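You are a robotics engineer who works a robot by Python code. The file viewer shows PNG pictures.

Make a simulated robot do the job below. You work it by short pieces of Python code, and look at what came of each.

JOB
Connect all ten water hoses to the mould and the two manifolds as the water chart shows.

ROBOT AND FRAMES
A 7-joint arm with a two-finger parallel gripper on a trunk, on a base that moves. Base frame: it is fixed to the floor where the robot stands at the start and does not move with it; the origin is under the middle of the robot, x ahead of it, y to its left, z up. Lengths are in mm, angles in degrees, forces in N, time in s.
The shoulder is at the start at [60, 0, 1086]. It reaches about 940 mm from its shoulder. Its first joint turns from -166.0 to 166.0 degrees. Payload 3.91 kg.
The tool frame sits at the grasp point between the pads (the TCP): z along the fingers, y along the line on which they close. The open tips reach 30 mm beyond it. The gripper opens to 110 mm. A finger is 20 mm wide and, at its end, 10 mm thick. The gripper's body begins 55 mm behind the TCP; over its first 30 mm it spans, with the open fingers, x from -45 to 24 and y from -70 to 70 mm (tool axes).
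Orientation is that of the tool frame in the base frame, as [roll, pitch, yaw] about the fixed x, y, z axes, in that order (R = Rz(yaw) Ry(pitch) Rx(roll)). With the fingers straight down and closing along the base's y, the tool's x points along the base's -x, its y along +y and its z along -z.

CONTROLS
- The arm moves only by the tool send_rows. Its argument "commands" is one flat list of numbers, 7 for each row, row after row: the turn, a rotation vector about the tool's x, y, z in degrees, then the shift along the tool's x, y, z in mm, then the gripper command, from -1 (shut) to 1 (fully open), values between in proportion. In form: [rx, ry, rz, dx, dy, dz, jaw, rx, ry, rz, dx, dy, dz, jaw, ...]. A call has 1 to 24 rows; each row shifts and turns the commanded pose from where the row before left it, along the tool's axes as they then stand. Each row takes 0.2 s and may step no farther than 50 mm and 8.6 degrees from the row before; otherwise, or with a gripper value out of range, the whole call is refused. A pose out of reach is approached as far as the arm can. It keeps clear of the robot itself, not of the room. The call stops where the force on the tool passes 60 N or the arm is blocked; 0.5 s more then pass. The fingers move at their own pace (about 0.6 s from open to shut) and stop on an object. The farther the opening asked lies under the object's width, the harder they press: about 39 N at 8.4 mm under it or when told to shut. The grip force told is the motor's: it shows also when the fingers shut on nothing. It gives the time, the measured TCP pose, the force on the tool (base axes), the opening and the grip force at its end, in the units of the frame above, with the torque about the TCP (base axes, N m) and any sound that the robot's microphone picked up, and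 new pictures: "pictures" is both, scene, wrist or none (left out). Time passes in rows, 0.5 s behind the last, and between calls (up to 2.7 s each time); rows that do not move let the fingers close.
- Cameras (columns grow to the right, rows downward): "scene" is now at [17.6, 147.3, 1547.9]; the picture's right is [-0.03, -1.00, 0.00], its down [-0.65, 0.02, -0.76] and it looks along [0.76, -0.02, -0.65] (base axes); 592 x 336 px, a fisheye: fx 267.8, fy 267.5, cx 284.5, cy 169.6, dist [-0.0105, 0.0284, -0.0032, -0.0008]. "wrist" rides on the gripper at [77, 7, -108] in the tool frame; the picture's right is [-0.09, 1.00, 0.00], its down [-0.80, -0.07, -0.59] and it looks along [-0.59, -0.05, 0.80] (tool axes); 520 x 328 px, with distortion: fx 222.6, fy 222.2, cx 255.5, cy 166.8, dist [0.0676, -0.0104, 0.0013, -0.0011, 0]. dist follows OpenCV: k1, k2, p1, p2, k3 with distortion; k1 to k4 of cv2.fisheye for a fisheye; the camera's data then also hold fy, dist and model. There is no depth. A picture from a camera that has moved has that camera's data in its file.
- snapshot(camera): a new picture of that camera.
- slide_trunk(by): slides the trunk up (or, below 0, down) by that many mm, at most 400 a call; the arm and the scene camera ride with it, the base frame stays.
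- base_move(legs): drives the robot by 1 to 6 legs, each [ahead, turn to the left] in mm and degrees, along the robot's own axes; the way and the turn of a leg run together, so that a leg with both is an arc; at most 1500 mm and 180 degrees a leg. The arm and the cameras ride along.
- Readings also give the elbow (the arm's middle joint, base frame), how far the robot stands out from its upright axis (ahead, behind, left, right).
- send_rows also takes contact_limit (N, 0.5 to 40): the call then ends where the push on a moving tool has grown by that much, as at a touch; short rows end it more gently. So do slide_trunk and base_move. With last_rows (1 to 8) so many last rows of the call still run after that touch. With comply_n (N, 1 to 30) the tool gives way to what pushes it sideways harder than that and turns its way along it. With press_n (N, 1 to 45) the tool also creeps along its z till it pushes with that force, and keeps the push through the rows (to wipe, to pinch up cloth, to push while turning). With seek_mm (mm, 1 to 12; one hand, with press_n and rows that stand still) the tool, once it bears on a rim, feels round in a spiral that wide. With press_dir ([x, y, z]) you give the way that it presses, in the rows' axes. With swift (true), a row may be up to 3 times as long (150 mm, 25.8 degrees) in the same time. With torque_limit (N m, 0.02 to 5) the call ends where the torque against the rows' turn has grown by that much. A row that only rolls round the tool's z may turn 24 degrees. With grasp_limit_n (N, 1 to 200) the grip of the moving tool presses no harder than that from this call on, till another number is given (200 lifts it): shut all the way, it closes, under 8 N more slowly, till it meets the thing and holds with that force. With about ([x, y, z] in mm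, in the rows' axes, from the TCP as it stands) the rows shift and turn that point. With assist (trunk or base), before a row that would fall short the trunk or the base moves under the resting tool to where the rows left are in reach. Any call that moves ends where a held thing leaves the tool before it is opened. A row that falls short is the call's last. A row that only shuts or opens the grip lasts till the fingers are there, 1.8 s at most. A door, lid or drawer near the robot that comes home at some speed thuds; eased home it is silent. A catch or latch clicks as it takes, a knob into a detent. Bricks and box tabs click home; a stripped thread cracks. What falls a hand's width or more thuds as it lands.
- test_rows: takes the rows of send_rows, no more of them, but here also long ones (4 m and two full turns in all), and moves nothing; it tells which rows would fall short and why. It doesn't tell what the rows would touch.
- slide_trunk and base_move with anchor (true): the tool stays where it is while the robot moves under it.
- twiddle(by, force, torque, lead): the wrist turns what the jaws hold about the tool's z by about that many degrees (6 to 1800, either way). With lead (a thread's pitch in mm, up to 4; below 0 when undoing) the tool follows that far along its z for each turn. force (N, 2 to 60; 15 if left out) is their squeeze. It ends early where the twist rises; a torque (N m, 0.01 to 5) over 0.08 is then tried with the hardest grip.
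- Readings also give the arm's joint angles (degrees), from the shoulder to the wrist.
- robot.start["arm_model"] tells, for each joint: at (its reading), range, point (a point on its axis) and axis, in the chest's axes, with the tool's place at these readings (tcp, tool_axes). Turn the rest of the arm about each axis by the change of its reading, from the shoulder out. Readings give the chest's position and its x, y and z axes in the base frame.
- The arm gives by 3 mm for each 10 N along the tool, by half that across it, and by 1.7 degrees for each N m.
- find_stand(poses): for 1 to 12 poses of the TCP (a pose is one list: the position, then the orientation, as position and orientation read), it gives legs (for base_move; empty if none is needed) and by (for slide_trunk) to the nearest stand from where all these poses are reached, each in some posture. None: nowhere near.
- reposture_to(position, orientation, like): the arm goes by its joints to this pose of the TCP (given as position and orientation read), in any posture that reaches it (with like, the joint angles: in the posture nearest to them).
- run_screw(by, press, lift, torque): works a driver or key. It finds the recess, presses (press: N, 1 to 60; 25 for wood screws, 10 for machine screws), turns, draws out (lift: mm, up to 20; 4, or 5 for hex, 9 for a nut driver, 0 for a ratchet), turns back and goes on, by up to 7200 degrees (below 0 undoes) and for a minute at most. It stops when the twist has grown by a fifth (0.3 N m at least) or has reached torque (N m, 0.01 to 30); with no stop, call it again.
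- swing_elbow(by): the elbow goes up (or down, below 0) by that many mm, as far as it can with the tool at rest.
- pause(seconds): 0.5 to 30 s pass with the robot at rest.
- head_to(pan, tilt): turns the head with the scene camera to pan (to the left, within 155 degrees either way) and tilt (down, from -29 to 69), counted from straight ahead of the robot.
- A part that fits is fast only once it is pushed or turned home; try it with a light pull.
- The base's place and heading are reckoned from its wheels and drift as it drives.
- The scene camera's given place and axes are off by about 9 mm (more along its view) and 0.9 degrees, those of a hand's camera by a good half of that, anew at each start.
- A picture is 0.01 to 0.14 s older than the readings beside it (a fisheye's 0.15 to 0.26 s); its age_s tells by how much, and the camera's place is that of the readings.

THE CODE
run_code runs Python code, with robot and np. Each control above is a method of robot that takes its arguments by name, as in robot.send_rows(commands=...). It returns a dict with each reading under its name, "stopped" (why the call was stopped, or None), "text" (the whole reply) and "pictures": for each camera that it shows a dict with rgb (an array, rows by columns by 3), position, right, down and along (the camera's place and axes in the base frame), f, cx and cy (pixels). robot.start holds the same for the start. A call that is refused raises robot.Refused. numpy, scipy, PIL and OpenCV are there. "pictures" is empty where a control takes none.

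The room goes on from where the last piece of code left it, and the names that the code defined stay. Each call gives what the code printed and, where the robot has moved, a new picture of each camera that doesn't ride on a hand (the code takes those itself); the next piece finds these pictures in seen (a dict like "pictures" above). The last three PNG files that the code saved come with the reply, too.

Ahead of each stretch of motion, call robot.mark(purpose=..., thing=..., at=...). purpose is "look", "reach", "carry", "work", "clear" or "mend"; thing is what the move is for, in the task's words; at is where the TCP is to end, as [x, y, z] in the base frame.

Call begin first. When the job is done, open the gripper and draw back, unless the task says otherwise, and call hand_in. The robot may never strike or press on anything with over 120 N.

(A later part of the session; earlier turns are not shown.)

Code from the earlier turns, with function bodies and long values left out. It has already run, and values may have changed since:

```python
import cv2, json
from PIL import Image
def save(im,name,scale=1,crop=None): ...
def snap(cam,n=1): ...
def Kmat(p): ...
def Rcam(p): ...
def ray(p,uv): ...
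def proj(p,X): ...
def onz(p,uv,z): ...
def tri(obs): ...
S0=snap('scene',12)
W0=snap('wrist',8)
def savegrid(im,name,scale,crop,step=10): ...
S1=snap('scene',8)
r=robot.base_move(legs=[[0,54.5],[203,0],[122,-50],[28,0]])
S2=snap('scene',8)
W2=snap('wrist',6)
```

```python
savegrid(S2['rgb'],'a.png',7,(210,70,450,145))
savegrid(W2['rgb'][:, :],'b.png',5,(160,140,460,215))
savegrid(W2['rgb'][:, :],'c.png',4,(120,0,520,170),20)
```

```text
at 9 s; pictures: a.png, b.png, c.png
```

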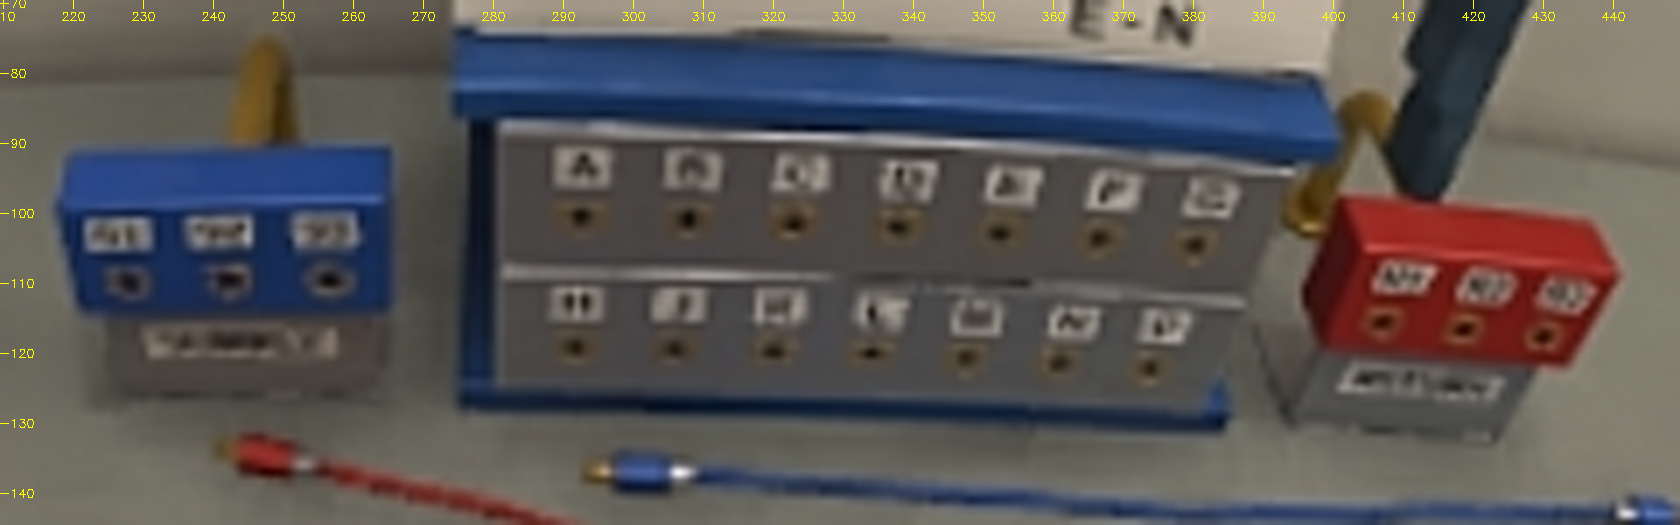

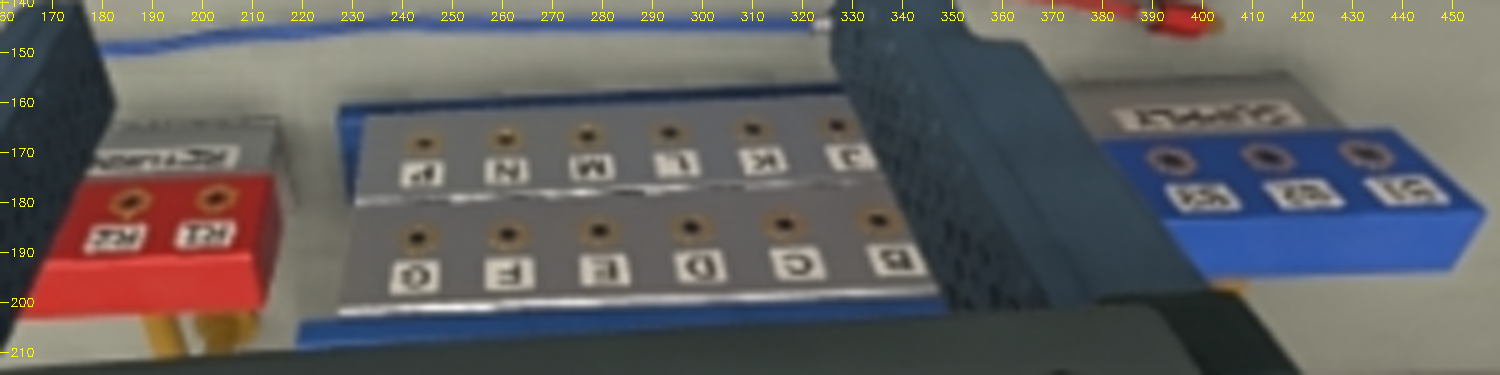

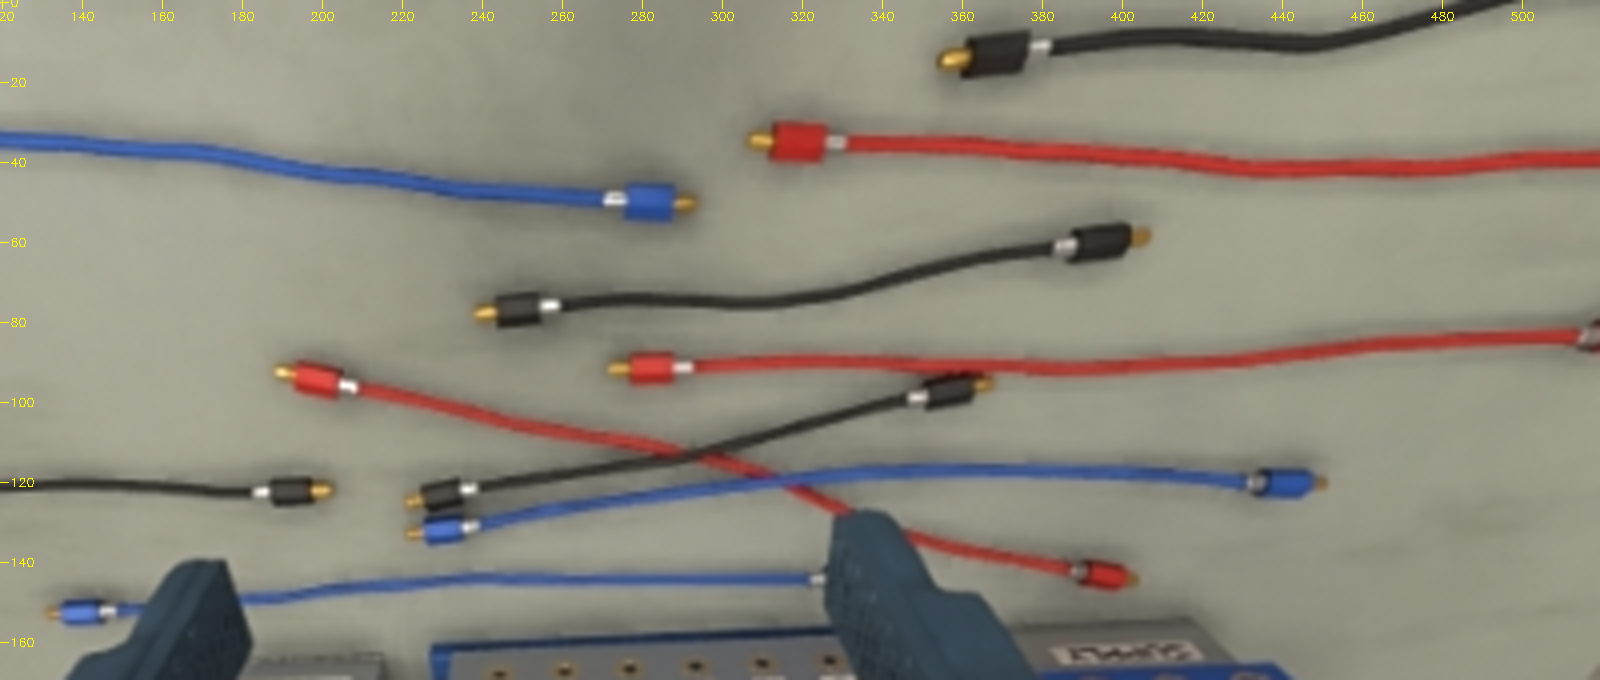

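```python
from scipy.spatial.transform import Rotation as Rot
from scipy.optimize import least_squares
def dark(p,uv,r=2.2):
    g=p['rgb'].astype(float)[...,0]*.6+p['rgb'][...,1]*.4
    u,v=uv
    for it in range(5):
        x0,y0=int(round(u)),int(round(v)); R=int(r+2)
        ys,xs=np.mgrid[y0-R:y0+R+1,x0-R:x0+R+1]
        d=np.hypot(xs-u,ys-v); m=np.clip(r+.5-d,0,1)
        G=g[ys,xs]; hi=np.percentile(G[d<r+.5],70); w=np.clip(hi-G,0,None)*m
        u,v=(w*xs).sum()/w.sum(),(w*ys).sum()/w.sum()
    return (u,v)
def sleeve(p,uv,col,half):
    im=cv2.resize(p['rgb'],None,fx=4,fy=4,interpolation=cv2.INTER_CUBIC).astype(float)
    R,G,B=im[...,0],im[...,1],im[...,2]
    if col=='R': m=(R-G>55)&(G<R*.55)
    elif col=='B': m=(B-R>35)
    else: m=(im.max(2)<88)&(R-B<28)
    k=cv2.getStructuringElement(cv2.MORPH_ELLIPSE,(half,half))
    m=cv2.morphologyEx(cv2.morphologyEx(m.astype(np.uint8),cv2.MORPH_CLOSE,np.ones((5,5))),cv2.MORPH_OPEN,k)
    n,l,st,c=cv2.connectedComponentsWithStats(m)
    c=(c+.5)/4-.5; d=np.linalg.norm(c[1:]-uv,axis=1); i=d.argmin()
    return tuple(c[1+i]),d[i]
OBS=[]  # (imgname, point, uv, sigma)
IM={'S0':(S0,'scene',0),'S1':(S1,'scene',0),'S2':(S2,'scene',1),'W0':(W0,'wrist',0),'W2':(W2,'wrist',1)}
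man={'S2':dict(A=(292.5,100.3),B=(308,100.8),C=(323,101.3),D=(338,102),E=(352.3,102.7),F=(366.5,103.5),G=(380,104.3),H=(291.7,119),J=(306,119.2),K=(320,119.6),L=(334,120),M=(347.5,120.5),N=(361,121.2),P=(373.8,122),S1=(228,109.7),S2=(242.2,109.4),S3=(256.5,109.3),R1=(407,115.4),R2=(418.7,116.4),R3=(430,117.4)),
'W2':dict(B=(335.2,183.6),C=(316.4,184.2),D=(297.8,184.9),E=(279.3,185.6),F=(261,186.2),G=(243,187),J=(327,164.5),K=(310.2,165.3),L=(293.4,166),M=(277,166.6),N=(260.6,167.3),P=(244.4,168),S1=(432.4,170),S2=(413,171),S3=(393.8,171.5),R1=(202.8,179.2),R2=(185.5,180)),
'S0':dict(A=(209.6,137.3),B=(221.6,136.4),C=(234,135.3),D=(246.4,134.4),E=(258.7,133.5),F=(271.3,132.5),G=(283.6,131.8),H=(212.8,154.3),J=(224.5,153.3),K=(236.2,152.4),L=(247.8,151.5),M=(260,150.5),N=(271.7,149.8),P=(283.5,149),S1=(161.7,150.4),S2=(172.5,149.6),S3=(183.5,148.3),R1=(312.2,138.3),R2=(323.7,137.8),R3=(335,137.3)),
'W0':dict(A=(439.5,233),B=(422,234),H=(422,211.3),S1=(510,217),S2=(491.3,218.2),S3=(472.5,219.2))}
for im,d in man.items():
    for k,uv in d.items():
        q=dark(IM[im][0],uv,1.8 if im[0]=='S' else 2.2); OBS.append((im,k,q,.3))
        if np.hypot(*(np.array(q)-uv))>.7: print(im,k,uv,q)
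sl={'W2':{'K1r':(368.3,13),'R1r':(319,35),'B3l':(281.5,49.7),'K2l':(394.5,60),'K2r':(249,76.8),'R2r':(282.3,91.3),'R3r':(199,94.3),'K3l':(356.5,96.7),'K3r':(229.7,123),'B1r':(230,131.6),'B1l':(441,120),'R3l':(396,143),'K4l':(192.3,122),'B2r':(140,152.2),'K4r':(69,127.3),'B3r':(10,28)},
'S2':{'K1l':(178,220.4),'K1r':(294,222.7),'R1l':(146,191),'R1r':(327.6,212.5),'B3l':(353.4,205.3),'K2l':(265.5,192.7),'K2r':(375.4,189.3),'R2l':(172,170),'R2r':(349.2,178.3),'R3r':(409.8,179.5),'K3l':(288,170),'B1l':(218.4,149.6),'B1r':(384.8,152.5),'R3l':(247.3,134.5),'K4l':(413.5,161),'B2l':(301.3,136.8),'B2r':(445.5,143)},
'S0':{'K1l':(119.5,237),'K1r':(209.7,232.5),'R1l':(97.7,217),'R1r':(238.4,223.3),'B3l':(262,216),'K2l':(189,212),'K2r':(283.3,202),'R2l':(118.5,200.5),'R2r':(259.5,195.7),'R3r':(317.6,191.5),'K3l':(208.3,194),'B1l':(155.6,183.5),'B1r':(295,172.7),'R3l':(179,170.7),'K4l':(322.3,176.7),'B2l':(221.8,168.5),'B2r':(357.7,158.7),'B3r':(419,211.3)},
'W0':{'K1r':(452,105.7),'R1r':(406.5,122.5),'B3l':(373.5,134.3),'K2l':(472.5,133.3),'R3r':(299,167.8),'K3l':(435.5,160.3),'K3r':(320.6,184.8),'B1r':(320,191),'R3l':(469,191),'K4l':(290.3,186.5),'K4r':(195,197),'B2l':(408.6,194)}}
for im,d in sl.items():
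    for k,uv in d.items():
        q,e=sleeve(IM[im][0],uv,k[0],11 if im[0]=='S' else 13)
        if e>1.2: print('man',im,k,uv,np.array(q)); q=uv
        OBS.append((im,'p'+k,q,.6))
def corr(p,cam,mount,basec=None):
    q=dict(p); R=Rcam(p); m=mount[cam]
    pos=p['position']+R@m[:3]; R=R@Rot.from_rotvec(np.radians(m[3:6])).as_matrix()
    if basec is not None:
        Rz=Rot.from_euler('z',basec[2],degrees=True).as_matrix(); pos=Rz@pos+np.r_[basec[:2],0]; R=Rz@R
    q.update(position=pos,right=R[:,0],down=R[:,1],along=R[:,2]); return q
def ba(OBS,init=None,verbose=True,extra=None):
    names=sorted({o[1] for o in OBS}); cnt={n:len({o[0] for o in OBS if o[1]==n}) for n in names}
    names=[n for n in names if cnt[n]>=2]; idx={n:i for i,n in enumerate(names)}
    X0=np.array([tri([(IM[o[0]][0],o[2]) for o in OBS if o[1]==n])[0] for n in names])
    by={}
    for o in OBS:
        if o[1] in idx: by.setdefault(o[0],[]).append(o)
    def res(x):
        mount={'scene':x[:6],'wrist':x[6:12]}; X=x[15:].reshape(-1,3); r=[]
        for im,os in by.items():
            p,cam,st=IM[im]; q=corr(p,cam,mount,x[12:15] if st==0 else None)
            uv=proj(q,X[[idx[o[1]] for o in os]]).reshape(-1,2)
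            r.append(((uv-np.array([o[2] for o in os]))/np.array([o[3] for o in os])[:,None]).ravel())
        r.append(x[:15]/np.array([5,5,8,.55,.55,.55,3,3,4,.3,.3,.3,10,10,1]))
        if extra: r.append(extra({n:X[i] for n,i in idx.items()},mount))
        return np.concatenate(r)
    s=least_squares(res,np.r_[np.zeros(15),X0.ravel()],loss='soft_l1')
    x=s.x
    if verbose: print('rms',np.sqrt(np.mean(s.fun**2)),'scene',x[:6].round(2).tolist(),'wrist',x[6:12].round(2).tolist(),'base',x[12:15])
    return {'scene':x[:6],'wrist':x[6:12]},{n:x[15:].reshape(-1,3)[i] for n,i in idx.items()}
MOUNT,PT=ba(OBS)
for k,v in PT.items(): print(k,v)
```

```text
S0 B (221.6, 136.4) (np.float64(222.0846124715369), np.float64(136.97913652776217))
S0 G (283.6, 131.8) (np.float64(283.9288942485835), np.float64(132.46358868715123))
S0 L (247.8, 151.5) (np.float64(248.25688222042572), np.float64(152.07782773708757))
S0 R2 (323.7, 137.8) (np.float64(324.081793985043), np.float64(138.56923446611748))
W0 H (422, 211.3) (np.float64(422.60530137854926), np.float64(212.0967565239047))
W0 S3 (472.5, 219.2) (np.float64(473.297505023008), np.float64(219.92798540359834))
man W2 K3r (229.7, 123) [231.  124.9]
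man W2 K4r (69, 127.3) [ 67.4 126.9]
man S2 K2r (375.4, 189.3) [374.6 208.5]
man W0 K3r (320.6, 184.8) [261.  214.2]
man W0 K4l (290.3, 186.5) [261.  214.2]
man W0 K4r (195, 197) [261.  214.2]
rms 0.3310377572177433 scene [-0.47, 0.52, 2.33, -1.35, 1.12, 0.63] wrist [-0.24, -0.08, -1.22, -0.03, 0.09, -0.32] base [-3.1 -5.7  0.6]
A [913.9 411.6 918.8]
B [917.5 359.9 919. ]
C [921.  308.3 919.3]
D [925.8 256.8 918.5]
E [929.8 205.6 918.3]
F [933.1 153.7 919.2]
G [938.4 102.2 917.7]
H [913.2 411.7 829.1]
J [916.6 360.2 828.9]
K [921.4 308.6 828.4]
L [925.4 257.2 828.6]
M [929.6 205.5 828.6]
N [933.8 154.  828.2]
P [938.4 102.2 827.1]
R1 [946.8 -21.  875.4]
R2 [952.7 -73.6 872.9]
R3 [ 954.4 -123.8  875. ]
S1 [894.3 636.9 877.3]
S2 [899.5 586.9 876.1]
S3 [903.3 534.7 876.5]
pB1l [783.8 662.  788.2]
pB1r [833.   58.7 785.7]
pB2l [867.2 371.6 786.9]
pB2r [ 917.2 -235.   782. ]
pB3l [608.7 193.6 785.4]
pB3r [ 591.8 -416.9  782.7]
pK1l [500.6 735.2 784.3]
pK1r [535.7 378.8 783.9]
pK2l [628.5 472.5 783.9]
pK2r [673.2 114.9 780.7]
pK3l [719.9 407.  788. ]
pK3r [805.3  57.4 780.3]
pK4l [803.4 -53.4 784. ]
pK4r [ 836.2 -412.5  777.8]
pR1l [591.5 889.7 784.5]
pR1r [577.2 277.5 785.4]
pR2l [685.9 817.2 783.5]
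pR2r [707.8 204.8 785.6]
pR3l [861.6 569.7 787. ]
pR3r [721.5 -22.3 784.9]
at 9 s; pictures: none, as the robot has not moved
```

```python
TH=35.0; GZ=25.0   # tilt of the fingers; plug centre lies GZ beyond the TCP
def Rof(psi,th=None,roll=0):
    th=TH if th is None else th
    p,t=np.radians(psi),np.radians(th)
    z=np.array([np.sin(t)*np.cos(p),np.sin(t)*np.sin(p),-np.cos(t)]); y=np.array([-np.sin(p),np.cos(p),0])
    R=np.stack([np.cross(y,z),y,z],1)
    if roll: R=Rot.from_rotvec(np.radians(roll)*np.array([np.cos(p),np.sin(p),0])).as_matrix()@R
    return R
LAST=r
def upd(r):
    global LAST; LAST=r; return r
def cur():
    return np.array(LAST['position'],float),Rot.from_euler('xyz',LAST['orientation'],degrees=True).as_matrix()
def state():
    p,R=cur(); y=R[:,1]; psi=np.degrees(np.arctan2(-y[0],y[1])); f=np.array([np.cos(np.radians(psi)),np.sin(np.radians(psi)),0])
    th=np.degrees(np.arctan2(R[:,2]@f,-R[2,2])); return np.r_[p+GZ*R[:,2],psi,th]
def jaw(o): return float(np.clip(o/55-1,-1,1))
def tcp_of(w):
    R=Rof(w[3],w[4]); return np.array(w[:3])-GZ*R[:,2],R
def rows_from(poses,jaws,start=None):
    p,R=cur() if start is None else start; out=[]
    for (q,Q),j in zip(poses,jaws):
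        out.append(list(np.degrees(Rot.from_matrix(R.T@Q).as_rotvec()))+list(R.T@(q-p))+[j]); p,R=q,Q
    return out
from scipy.interpolate import PchipInterpolator, CubicSpline
def plan(wps,step=42,astep=7.5,psi0=None,nmin=2):
    # wps: list of [Gx,Gy,Gz,psi,theta]; smooth, eased at both ends
    s0=state()
    if psi0 is not None: s0[3]+=360*round((psi0-s0[3])/360)
    else: s0[3]+=360*round((wps[0][3]-s0[3])/360)
    W=np.array([s0]+[list(w) for w in wps],float)
    d=np.maximum(np.linalg.norm(np.diff(W[:,:3],axis=0),axis=1)/step,np.linalg.norm(np.diff(W[:,3:],axis=0),axis=1)/astep)+1e-3
    t=np.r_[0,np.cumsum(d)]; f=PchipInterpolator(t,W); tt=np.linspace(0,t[-1],400); D=f(tt)
    P=np.array([tcp_of(w)[0] for w in D])
    c=np.r_[0,np.cumsum(np.maximum(np.linalg.norm(np.diff(P,axis=0),axis=1)/step,np.linalg.norm(np.diff(D[:,3:],axis=0),axis=1)/astep)+1e-9)]
    n=max(nmin,int(np.ceil(c[-1]+1.4)))
    v=np.ones(n); v[0]=.5; v[-1]=.35
    if n>3: v[-2]=.75
    u=np.cumsum(v)/v.sum()*c[-1]
    return [tcp_of(f(x)) for x in np.interp(u,c,tt)]
def brief(r):
    print('t',r['t'],'G',state(),'F',r['contact_force'],'T',r['ft_torque'],'open',r['opening'],'gf',r['gripper_force'],'J',r['joint angles'],'stop',r['stopped'])
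    known=('t:','position:','orientation:','contact_force:','ft_torque:','opening:','gripper_force:','joint angles:','elbow:','trunk travel','robot x','stands out','chest','head pan')
    for l in r['text'].split('\n'):
        if l.strip() and not l.startswith(known): print('   >',l)
JAW=1.0
def go(wps,opening=None,test=False,step=42,astep=7.5,psi0=None,nmin=2,**kw):
    global JAW
    poses=plan(wps,step,astep,psi0,nmin); j=JAW if opening is None else (jaw(opening))
    rows=rows_from(poses,[j]*len(poses))
    if test:
        for i in range(0,1):
            rr=rows if len(rows)<=24 else rows_from(poses[::-1][::2][::-1],[j]*99)
            print(len(rows),robot.test_rows(commands=[float(x) for r_ in rr for x in r_])['text'])
        return
    JAW=j
    nch=int(np.ceil(len(rows)/24)); 
    for ch in np.array_split(np.arange(len(rows)),nch):
        r=upd(robot.send_rows(commands=[float(x) for i in ch for x in rows[i]],**kw))
        if r['stopped']: break
    brief(r); return r
print(state())
go([[680,420,1080,40,20],[778,650,900,90,35]],opening=50,test=True)
# gripper rail width from the wrist picture
def toolcam(p,mount=None):
    q=dict(p); P,R=cur()
    if mount is not None: q=corr(q,'wrist',mount)
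    q['position']=R.T@(q['position']-P)
    for k in('right','down','along'): q[k]=R.T@q[k]
    return q
TC0=toolcam(W2); print(TC0['position'],Rcam(TC0).round(4).tolist())
TC=corr(TC0,'wrist',MOUNT)
def onx(p,uv,x):
    d=ray(p,uv); return p['position']+d*(x-p['position'][0])/d[0]
for uv in [(105,218),(393,200),(75,263),(420,245),(72,272),(418,254)]: print(uv,onx(TC,uv,24))
for uv in [(176,140),(328,128),(338,128),(165,140),(326,150),(182,160)]: print(uv,onx(TC,uv,10),onx(TC,uv,-10))
savegrid(W2['rgb'],'a.png',4,(50,110,440,290),20)
```

```text
[ 590.7  130.2 1260.     6.2   -0. ]
18 every row is in reach
[  76.6    6.8 -109. ] [[-0.0906, -0.8017, -0.5908], [0.9959, -0.0734, -0.0531], [-0.0008, -0.5932, 0.805]]
(105, 218) [ 24.  -47.1 -59.7]
(393, 200) [ 24.   44.6 -59.4]
(75, 263) [ 24.  -46.3 -75. ]
(420, 245) [ 24.   43.4 -75. ]
(72, 272) [ 24.  -45.4 -77.5]
(418, 254) [ 24.   41.6 -77.4]
(176, 140) [ 10.  -50.7  16.8] [-10.  -67.7  54.4]
(328, 128) [10.  46.3 17.6] [-10.   58.1  55.5]
(338, 128) [10.  52.1 16.6] [-10.   65.6  54.1]
(165, 140) [ 10.  -58.1  17.9] [-10.  -77.3  55.8]
(326, 150) [10.  39.  -7.3] [-10.   48.5  23.2]
(182, 160) [ 10.  -40.3  -7.1] [-10.  -54.3  23.4]
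at 9 s; pictures: scene, a.png
```

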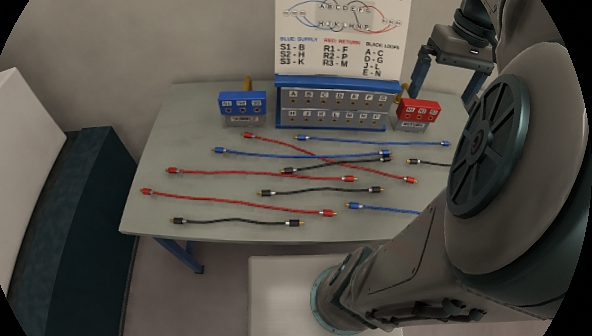

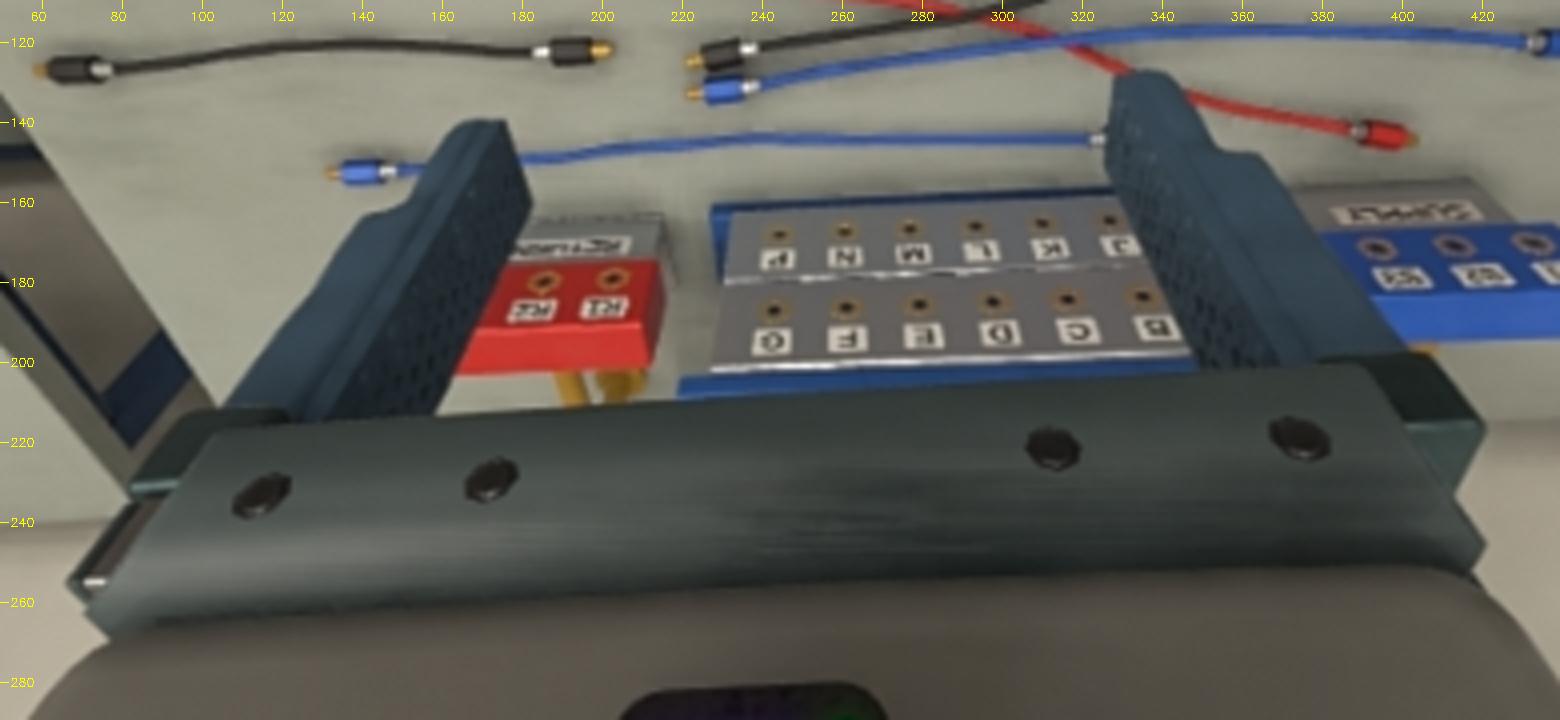

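```python
robot.mark(purpose='reach',thing='blue hose, first plug',at=[783,648,803])
r=go([[715,400,1030,28,27]],opening=46)
def wsnap(name,n=4):
    p=snap('wrist',n); p['tcp']=cur(); IM[name]=(p,'wrist',1); return p
W3=wsnap('W3'); S3=snap('scene',4)
def cc(p): return corr(p,'wrist' if p['model']!='fisheye' else 'scene',MOUNT)
def overlay(p,name,scale=3,pts=None,crop=None,rot=False):
    q=cc(p); pts=PT if pts is None else pts
    im=cv2.resize(p['rgb'],None,fx=scale,fy=scale,interpolation=cv2.INTER_CUBIC).copy()
    for k,X in pts.items():
        if (X-q['position'])@q['along']<.3*np.linalg.norm(X-q['position']): continue
        u,v=(proj(q,X)+.5)*scale
        if 0<=u<im.shape[1] and 0<=v<im.shape[0]:
            cv2.drawMarker(im,(int(u),int(v)),(0,255,0),cv2.MARKER_CROSS,7,1); cv2.putText(im,k,(int(u)+4,int(v)-6),0,.4,(0,255,0),1)
    for x in range(0,p['rgb'].shape[1],20):
        X=int((x+.5)*scale); y0=0 if crop is None else crop[1]*scale; cv2.line(im,(X,y0),(X,y0+8),(255,255,0),1); cv2.putText(im,str(x),(X-12,y0+20),0,.4,(255,255,0),1)
    for y in range(0,p['rgb'].shape[0],20):
        Y=int((y+.5)*scale); x0=0 if crop is None else crop[0]*scale; cv2.line(im,(x0,Y),(x0+8,Y),(255,255,0),1); cv2.putText(im,str(y),(x0+10,Y+4),0,.4,(255,255,0),1)
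    if crop is not None: im=im[crop[1]*scale:crop[3]*scale,crop[0]*scale:crop[2]*scale]
    Image.fromarray(im).save(name)
overlay(W3,'a.png',3)
```

```text
t 11.3 G [ 715.7  402.  1030.    27.8   27.1] F [-0.3, 0.5, 0.0] T [0.02, 0.01, 0.01] open 46.1 gf 0.0 J [15.9, 5.3, 30.0, 131.6, 4.1, 17.1, -12.0] stop None
   > joints allow a turn about the tool's z of: [190.0, -230.0]
at 11 s; pictures: scene, a.png
```

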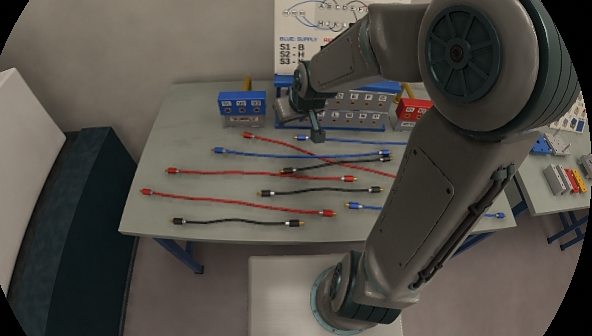

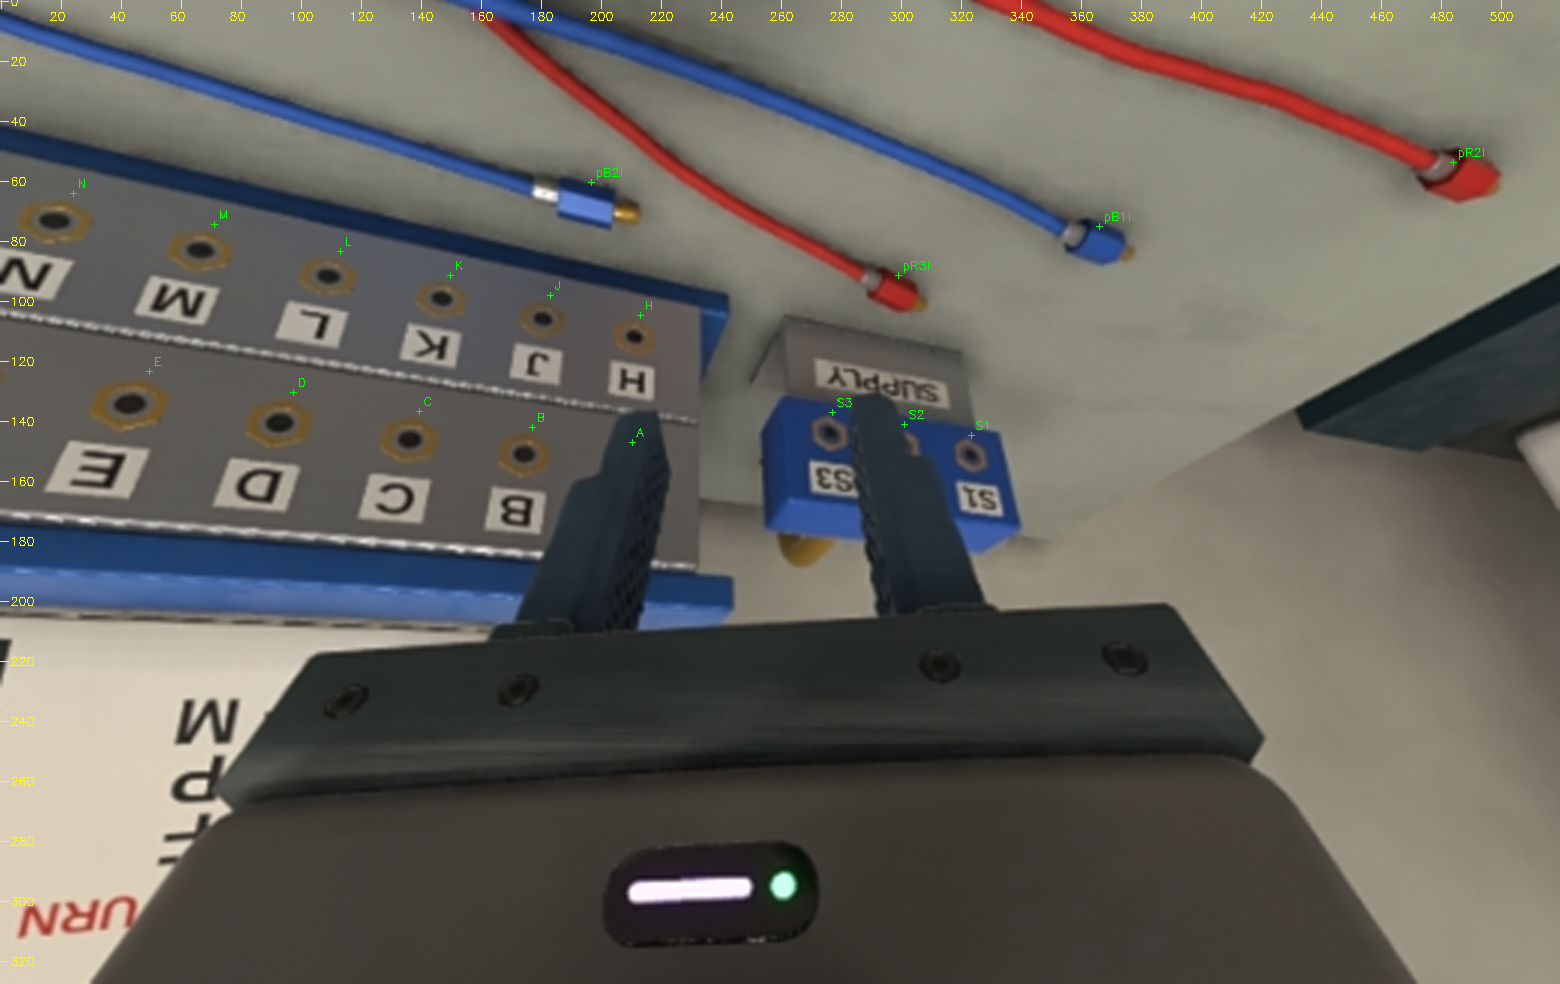

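```python
def addports(im,d,r=3.5,sig=.3):
    for k,uv in d.items():
        q=dark(IM[im][0],uv,r); OBS.append((im,k,q,sig))
        if np.hypot(*(np.array(q)-uv))>1.2: print(im,k,uv,q)
addports('W3',dict(N=(18,73),M=(66.5,83),L=(109,91.5),K=(147,99),J=(180.5,105.7),H=(211,111.7),E=(43,134.3),D=(93,140.7),C=(136.3,146),B=(174.5,151),S3=(276,144),S1=(323,151)),r=4.5)
for k,uv in {'B2l':(195,66.5),'R3l':(297.5,96),'B1l':(365,80.5),'R2l':(486.5,58)}.items():
    q,e=sleeve(W3,uv,k[0],29); print(k,q,e); OBS.append(('W3','p'+k,q,.8))
MOUNT,PT=ba(OBS)
for k,v in PT.items(): print(k,v)
savegrid(W3['rgb'],'a.png',8,(100,45,330,165),10)
```

```text
B2l (np.float64(194.4382606849703), np.float64(67.61282904047552)) 1.2465711096346295
R3l (np.float64(298.50093085106386), np.float64(97.6405585106383)) 1.9217946808749296
B1l (np.float64(366.57074378423937), np.float64(81.45664770332912)) 1.8391331827824493
R2l (np.float64(489.3783211557622), np.float64(59.775863500498176)) 3.3820738974939393
rms 0.4120624780759254 scene [3.22, 1.8, -3.34, -1.03, 1.39, 0.78] wrist [1.24, -2.35, -16.62, -0.16, -0.07, -0.17] base [3.8 1.9 0.6]
A [892.6 402.5 945.3]
B [895.8 352.2 945.6]
C [899.4 302.4 945.6]
D [903.3 252.4 945.4]
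E [906.7 202.7 945.6]
F [910.  152.4 946.1]
G [914.9 102.5 944.8]
H [892.  402.2 858.6]
J [894.8 352.3 859.1]
K [899.3 302.4 858.5]
L [903.2 252.6 858.5]
M [907.5 202.6 858.1]
N [911.1 152.7 858.1]
P [915.  102.4 857.3]
R1 [922.4 -16.9 904.2]
R2 [927.9 -67.8 901.9]
R3 [ 929.7 -116.8  903.8]
S1 [874.4 621.1 904.5]
S2 [879.2 572.3 903.9]
S3 [882.9 521.7 904.2]
pB1l [767.2 645.  818.8]
pB1r [813.3  60.6 816.3]
pB2l [847.5 363.8 817.3]
pB2r [ 893.3 -224.1  813.8]
pB3l [596.5 192.3 814.7]
pB3r [ 577.7 -400.   812.4]
pK1l [493.9 717.5 812.7]
pK1r [526.3 372.1 813.1]
pK2l [616.5 462.6 813.5]
pK2r [658.7 115.7 810.4]
pK3l [705.  398.7 817.8]
pK3r [786.5  59.4 810.9]
pK4l [784.3 -48.  814.5]
pK4r [ 814.8 -396.2  808.9]
pR1l [582.4 866.5 813.5]
pR1r [566.2 273.8 814.6]
pR2l [669.2 791.9 819.3]
pR2r [692.6 202.8 815.3]
pR3l [842.6 555.6 817.5]
pR3r [705.1 -17.6 814.9]
at 11 s; pictures: a.png
```

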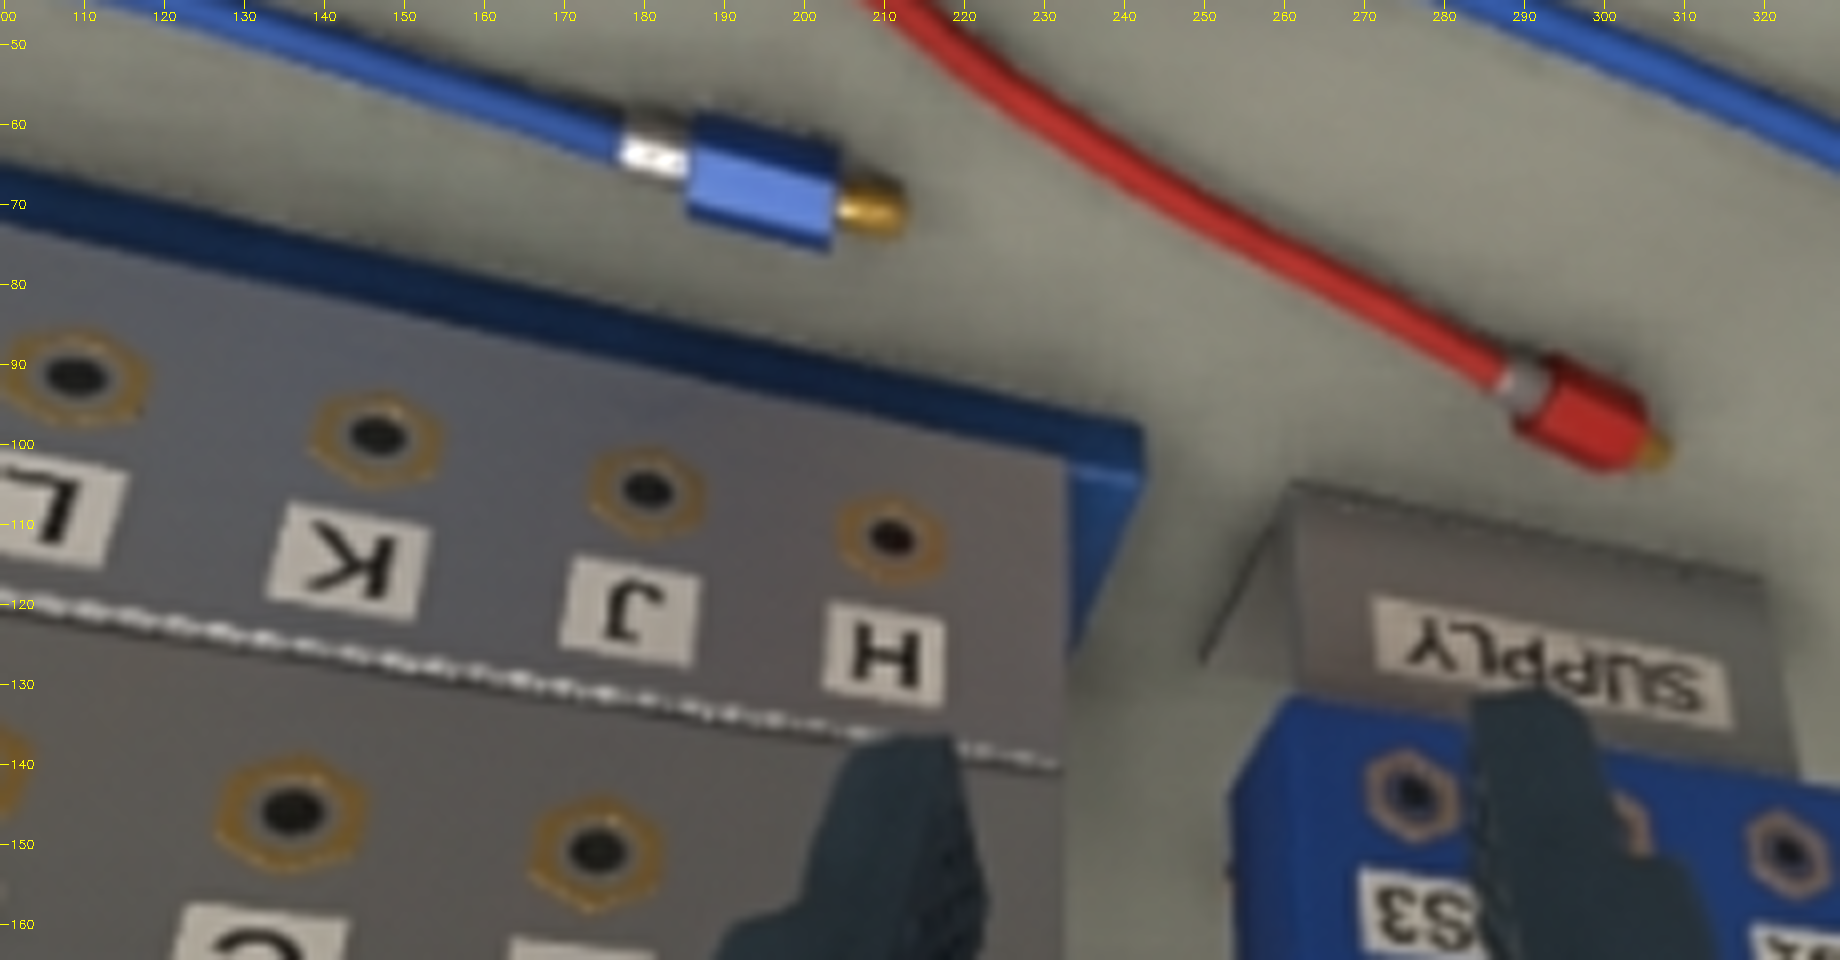

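```python
def tile(items,name,scale=10,step=5,gamma=1.0):
    outs=[]
    for im,crop in items:
        x0,y0,x1,y1=crop
        a=(255*(im[y0:y1,x0:x1]/255.)**gamma).astype(np.uint8)
        o=cv2.resize(a,None,fx=scale,fy=scale,interpolation=cv2.INTER_CUBIC).copy()
        for x in range((x0+step-1)//step*step,x1,step):
            X=int((x-x0+.5)*scale); cv2.line(o,(X,0),(X,8),(255,255,0),1); cv2.putText(o,str(x),(X-12,20),0,.4,(255,255,0),1)
        for y in range((y0+step-1)//step*step,y1,step):
            Y=int((y-y0+.5)*scale); cv2.line(o,(0,Y),(8,Y),(255,255,0),1); cv2.putText(o,str(y),(10,Y+4),0,.4,(255,255,0),1)
        outs.append(o)
    h=max(o.shape[0] for o in outs)
    Image.fromarray(np.hstack([np.pad(o,((0,h-o.shape[0]),(0,4),(0,0))) for o in outs])).save(name)
tile([(W2['rgb'],(150,125,190,175)),(W2['rgb'],(320,120,360,170)),(W3['rgb'],(190,125,230,175)),(W3['rgb'],(275,120,315,170))],'a.png',10,5,.6)
for uv in [(115,233),(172,229.5),(313,221),(374.5,219)]:
    print(dark(W3,uv,6),dark(W2,uv,6))
```

```text
(np.float64(117.13626124385398), np.float64(232.67092081245454)) (np.float64(116.42524700198766), np.float64(232.3594377283035))
(np.float64(174.10346868760533), np.float64(228.8623069059087)) (np.float64(173.416380295215), np.float64(228.62744924707417))
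(np.float64(312.78418690001575), np.float64(222.15491252312518)) (np.float64(313.151248968423), np.float64(221.48439918256835))
(np.float64(373.4816206940908), np.float64(218.92550968816732)) (np.float64(373.94669430982566), np.float64(218.607074265245))
at 11 s; pictures: a.png
```

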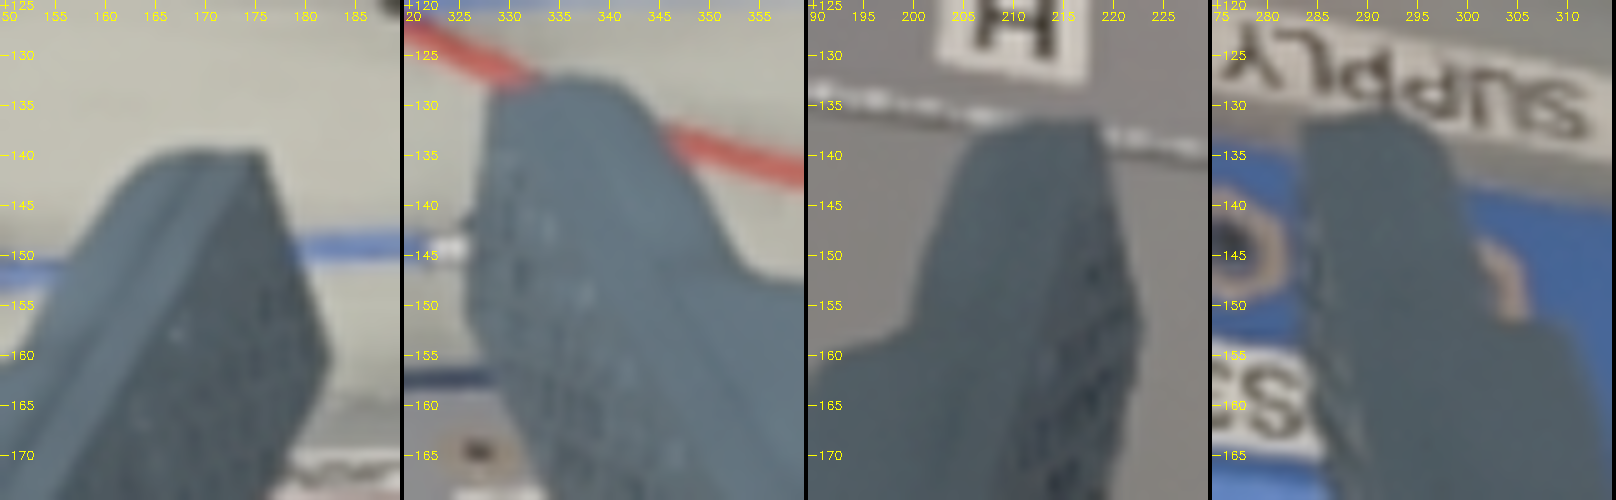

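```python
FING=[((10,-55.05,30),(175.8,139.3)),((-10,-55.05,30),(182.8,160.7)),((10,55.05,30),(328,127.8)),((-10,55.05,30),(325.4,150)),
      ((10,-23.05,30),(218.6,136.2)),((-10,-23.05,30),(223.2,157)),((10,23.05,30),(283.3,131.1))]
def fres(m,sig=.4):
    q=corr(TC0,'wrist',{'wrist':m}); return ((proj(q,[f[0] for f in FING])-np.array([f[1] for f in FING]))/sig).ravel()
s=least_squares(lambda m:np.r_[fres(m),m/np.array([10,10,30,.4,.4,.4])],np.zeros(6)); print(s.x.round(2).tolist(),s.fun[:14]*.4)
def ba(OBS,verbose=True,extra=None,x0=None):
    names=sorted({o[1] for o in OBS}); cnt={n:len({o[0] for o in OBS if o[1]==n}) for n in names}
    names=[n for n in names if cnt[n]>=2]; idx={n:i for i,n in enumerate(names)}
    X0=np.array([PT[n] if n in PT else tri([(cc(IM[o[0]][0]),o[2]) for o in OBS if o[1]==n])[0] for n in names])
    by={}
    for o in OBS:
        if o[1] in idx: by.setdefault(o[0],[]).append(o)
    ims=list(by); ni=len(ims); off=15+6*ni
    def res(x):
        mount={'scene':x[:6],'wrist':x[6:12]}; X=x[off:].reshape(-1,3); r=[]
        for i,(im,os) in enumerate(by.items()):
            p,cam,st=IM[im]; q=corr(p,cam,{cam:mount[cam]+x[15+6*i:21+6*i]},x[12:15] if st==0 else None)
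            uv=proj(q,X[[idx[o[1]] for o in os]]).reshape(-1,2)
            r.append(((uv-np.array([o[2] for o in os]))/np.array([o[3] for o in os])[:,None]).ravel())
        r.append(x[:15]/np.array([7,7,14,.8,.8,.8,4,4,12,.4,.4,.4,10,10,1]))
        r.append(x[15:off]/np.tile([.4,.4,.4,.07,.07,.07],ni))
        r.append(fres(mount['wrist']))
        if extra: r.append(extra({n:X[i] for n,i in idx.items()},mount))
        return np.concatenate(r)
    s=least_squares(res,np.r_[MOUNT['scene'],MOUNT['wrist'],np.zeros(3+6*ni),X0.ravel()],x_scale='jac')
    x=s.x
    if verbose:
        print('rms',np.sqrt(np.mean(s.fun**2)).round(2),'scene',x[:6].round(2).tolist(),'wrist',x[6:12].round(2).tolist(),'base',x[12:15],'fing',fres(x[6:12],1))
        for i,im in enumerate(ims): print(im,x[15+6*i:21+6*i].round(2).tolist())
    return {'scene':x[:6],'wrist':x[6:12]},{n:x[off:].reshape(-1,3)[i] for n,i in idx.items()}
MOUNT,PT=ba(OBS)
for k,v in PT.items(): print(k,v)
TC=corr(TC0,'wrist',MOUNT); print(TC['position'])
for uv in [(105,218),(393,200),(72,262),(420,245)]: print(uv,onx(TC,uv,24))
```

```text
[2.25, -5.56, -9.74, -0.46, 0.19, -0.23] [-0.4 -0.5  0.4  0.3  0.1 -0.7 -0.2  0.9  0.4 -0.6  0.6  1.2 -0.7 -0.3]
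rms 0.43 scene [2.72, 3.58, 2.35, -0.88, 1.16, 0.69] wrist [2.45, -5.76, -9.87, -0.54, 0.12, -0.23] base [3.1 1.5 0.6] fing [-0.4 -0.5  0.4  0.3  0.1 -0.7 -0.3  0.9  0.4 -0.6  0.6  1.1 -0.8 -0.3]
S2 [0.04, -0.07, -0.05, 0.05, 0.02, -0.0]
W2 [0.13, 0.19, -0.17, -0.05, 0.04, -0.02]
S0 [-0.03, 0.08, 0.06, -0.05, -0.01, 0.01]
W0 [-0.03, -0.04, 0.09, 0.02, -0.01, -0.01]
W3 [-0.06, -0.17, -0.04, 0.03, -0.03, 0.03]
A [897.3 407.  940.8]
B [900.6 356.6 940.9]
C [904.4 306.7 940.7]
D [908.6 256.6 940.4]
E [912.2 206.8 940.4]
F [915.6 156.5 941. ]
G [920.7 106.5 939.5]
H [897.4 406.9 853.6]
J [900.3 357.  854.1]
K [905.  306.9 853.3]
L [909.1 257.1 853.1]
M [913.6 206.9 852.5]
N [917.4 156.9 852.5]
P [921.6 106.5 851.5]
R1 [929.1 -13.2 898.4]
R2 [934.9 -64.2 895.9]
R3 [ 936.8 -113.4  897.7]
S1 [878.4 625.8 900.6]
S2 [883.5 577.1 899.5]
S3 [887.3 526.4 899.9]
pB1l [771.8 650.1 813.6]
pB1r [820.2  64.2 809.6]
pB2l [853.3 368.5 811.7]
pB2r [ 901.6 -221.2  806.6]
pB3l [602.  195.6 807.8]
pB3r [ 585.6 -398.4  803.3]
pK1l [497.  721.5 807.7]
pK1r [531.1 375.6 806.1]
pK2l [621.2 466.6 807.1]
pK2r [664.5 119.1 804. ]
pK3l [710.  402.8 811.8]
pK3r [793.4  62.9 803.7]
pK4l [791.7 -45.  807. ]
pK4r [ 824.7 -395.9  798.9]
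pR1l [585.5 871.3 808.5]
pR1r [571.3 277.2 807.6]
pR2l [673.3 797.4 813.9]
pR2r [698.2 206.4 809.1]
pR3l [847.6 560.7 812.5]
pR3r [711.8 -14.6 807.5]
[  86.8   10.2 -113.5]
(105, 218) [ 24.  -52.6 -55.4]
(393, 200) [ 24.   54.5 -55.1]
(72, 262) [ 24.  -53.1 -72.8]
(420, 245) [ 24.   53.2 -73.2]
at 11 s; pictures: none, as the robot has not moved
```

```python
TOP='ABCDEFG'; BOT='HJKLMNP'
def extra(P,m):
    r=[]
    for row in (TOP,BOT,['S1','S2','S3'],['R1','R2','R3']):
        X=np.array([P[k] for k in row]); r+=list((X[:,2]-X[:,2].mean())/.2)
        r+=list((X[2:]-2*X[1:-1]+X[:-2]).ravel()/.2)
    for a,b in zip(TOP,BOT): r+=list((P[a]-P[b])[:2]/.3)
    r.append((P['S2'][2]-P['R2'][2])/.7)
    z=np.array([v[2] for k,v in P.items() if k[0]=='p' and k not in('pK3l',)]); r+=list((z-z.mean())/1.5)
    return np.array(r)
MOUNT,PT=ba(OBS,extra=extra)
for k in ['A','G','H','P','S1','S3','R1','R3','pB1l','pB1r','pK4r','pR1l']: print(k,PT[k])
TC=corr(TC0,'wrist',MOUNT); print(TC['position'])
z=PT['pB1l'][2]
for p,a,b in [(W2,(433.5,120),(449.5,120)),(W3,(356.5,76.5),(375.5,84.3))]:
    A,B=onz(cc(p),[a,b],z); print(A,B,np.degrees(np.arctan2(*(B-A)[1::-1])))
```

```text
rms 0.42 scene [4.31, 0.68, 1.98, -1.11, 1.19, 0.57] wrist [2.93, -5.45, -9.94, -0.43, -0.02, -0.32] base [5.7 2.1 0.6] fing [-0.3 -0.6  0.5  0.2  0.  -0.6 -0.3  1.   0.4 -0.6  0.6  1.1 -0.9 -0.3]
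S2 [0.0, -0.07, -0.04, 0.04, -0.0, -0.0]
W2 [0.21, 0.32, -0.16, -0.09, 0.04, -0.01]
S0 [0.01, 0.07, 0.04, -0.05, 0.01, 0.01]
W0 [0.02, -0.0, 0.04, 0.01, 0.02, -0.0]
W3 [-0.13, -0.36, -0.13, 0.09, -0.06, -0.0]
A [896.4 405.6 940.5]
G [919.7 105.8 940.5]
H [896.4 405.6 853.4]
P [919.7 105.8 853.4]
S1 [878.5 625.  899. ]
S3 [886.9 525.2 899. ]
R1 [928.5 -13.9 899. ]
R3 [ 935.9 -113.5  899. ]
pB1l [772.8 650.5 810.2]
pB1r [819.8  63.3 810. ]
pK4r [ 818.9 -389.8  809.2]
pR1l [583.4 868.  809.7]
[  86.6   10.7 -113.8]
[770.1 627.  810.2] [769.8 668.7 810.2] 90.43693127409243
[771.8 627.6 810.2] [773.1 673.6 810.2] 88.38267545976016
at 11 s; pictures: none, as the robot has not moved
```

```python
r=go([[760,600,915,78,34],[772,640,865,89,35]],opening=46)
W4=wsnap('W4')
overlay(W4,'a.png',3)
tile([(W4['rgb'],(200,40,310,170))],'b.png',8,5,.8)
```

```text
t 13.9 G [771.8 635.9 862.3  89.   35. ] F [-0.5, 0.0, -0.3] T [0.02, -0.04, -0.01] open 46.1 gf 0.0 J [8.2, 57.7, 45.6, 98.3, -15.5, 19.2, -53.6] stop None
   > joints allow a turn about the tool's z of: [290.0, -160.0]
at 14 s; pictures: scene, a.png, b.png
```

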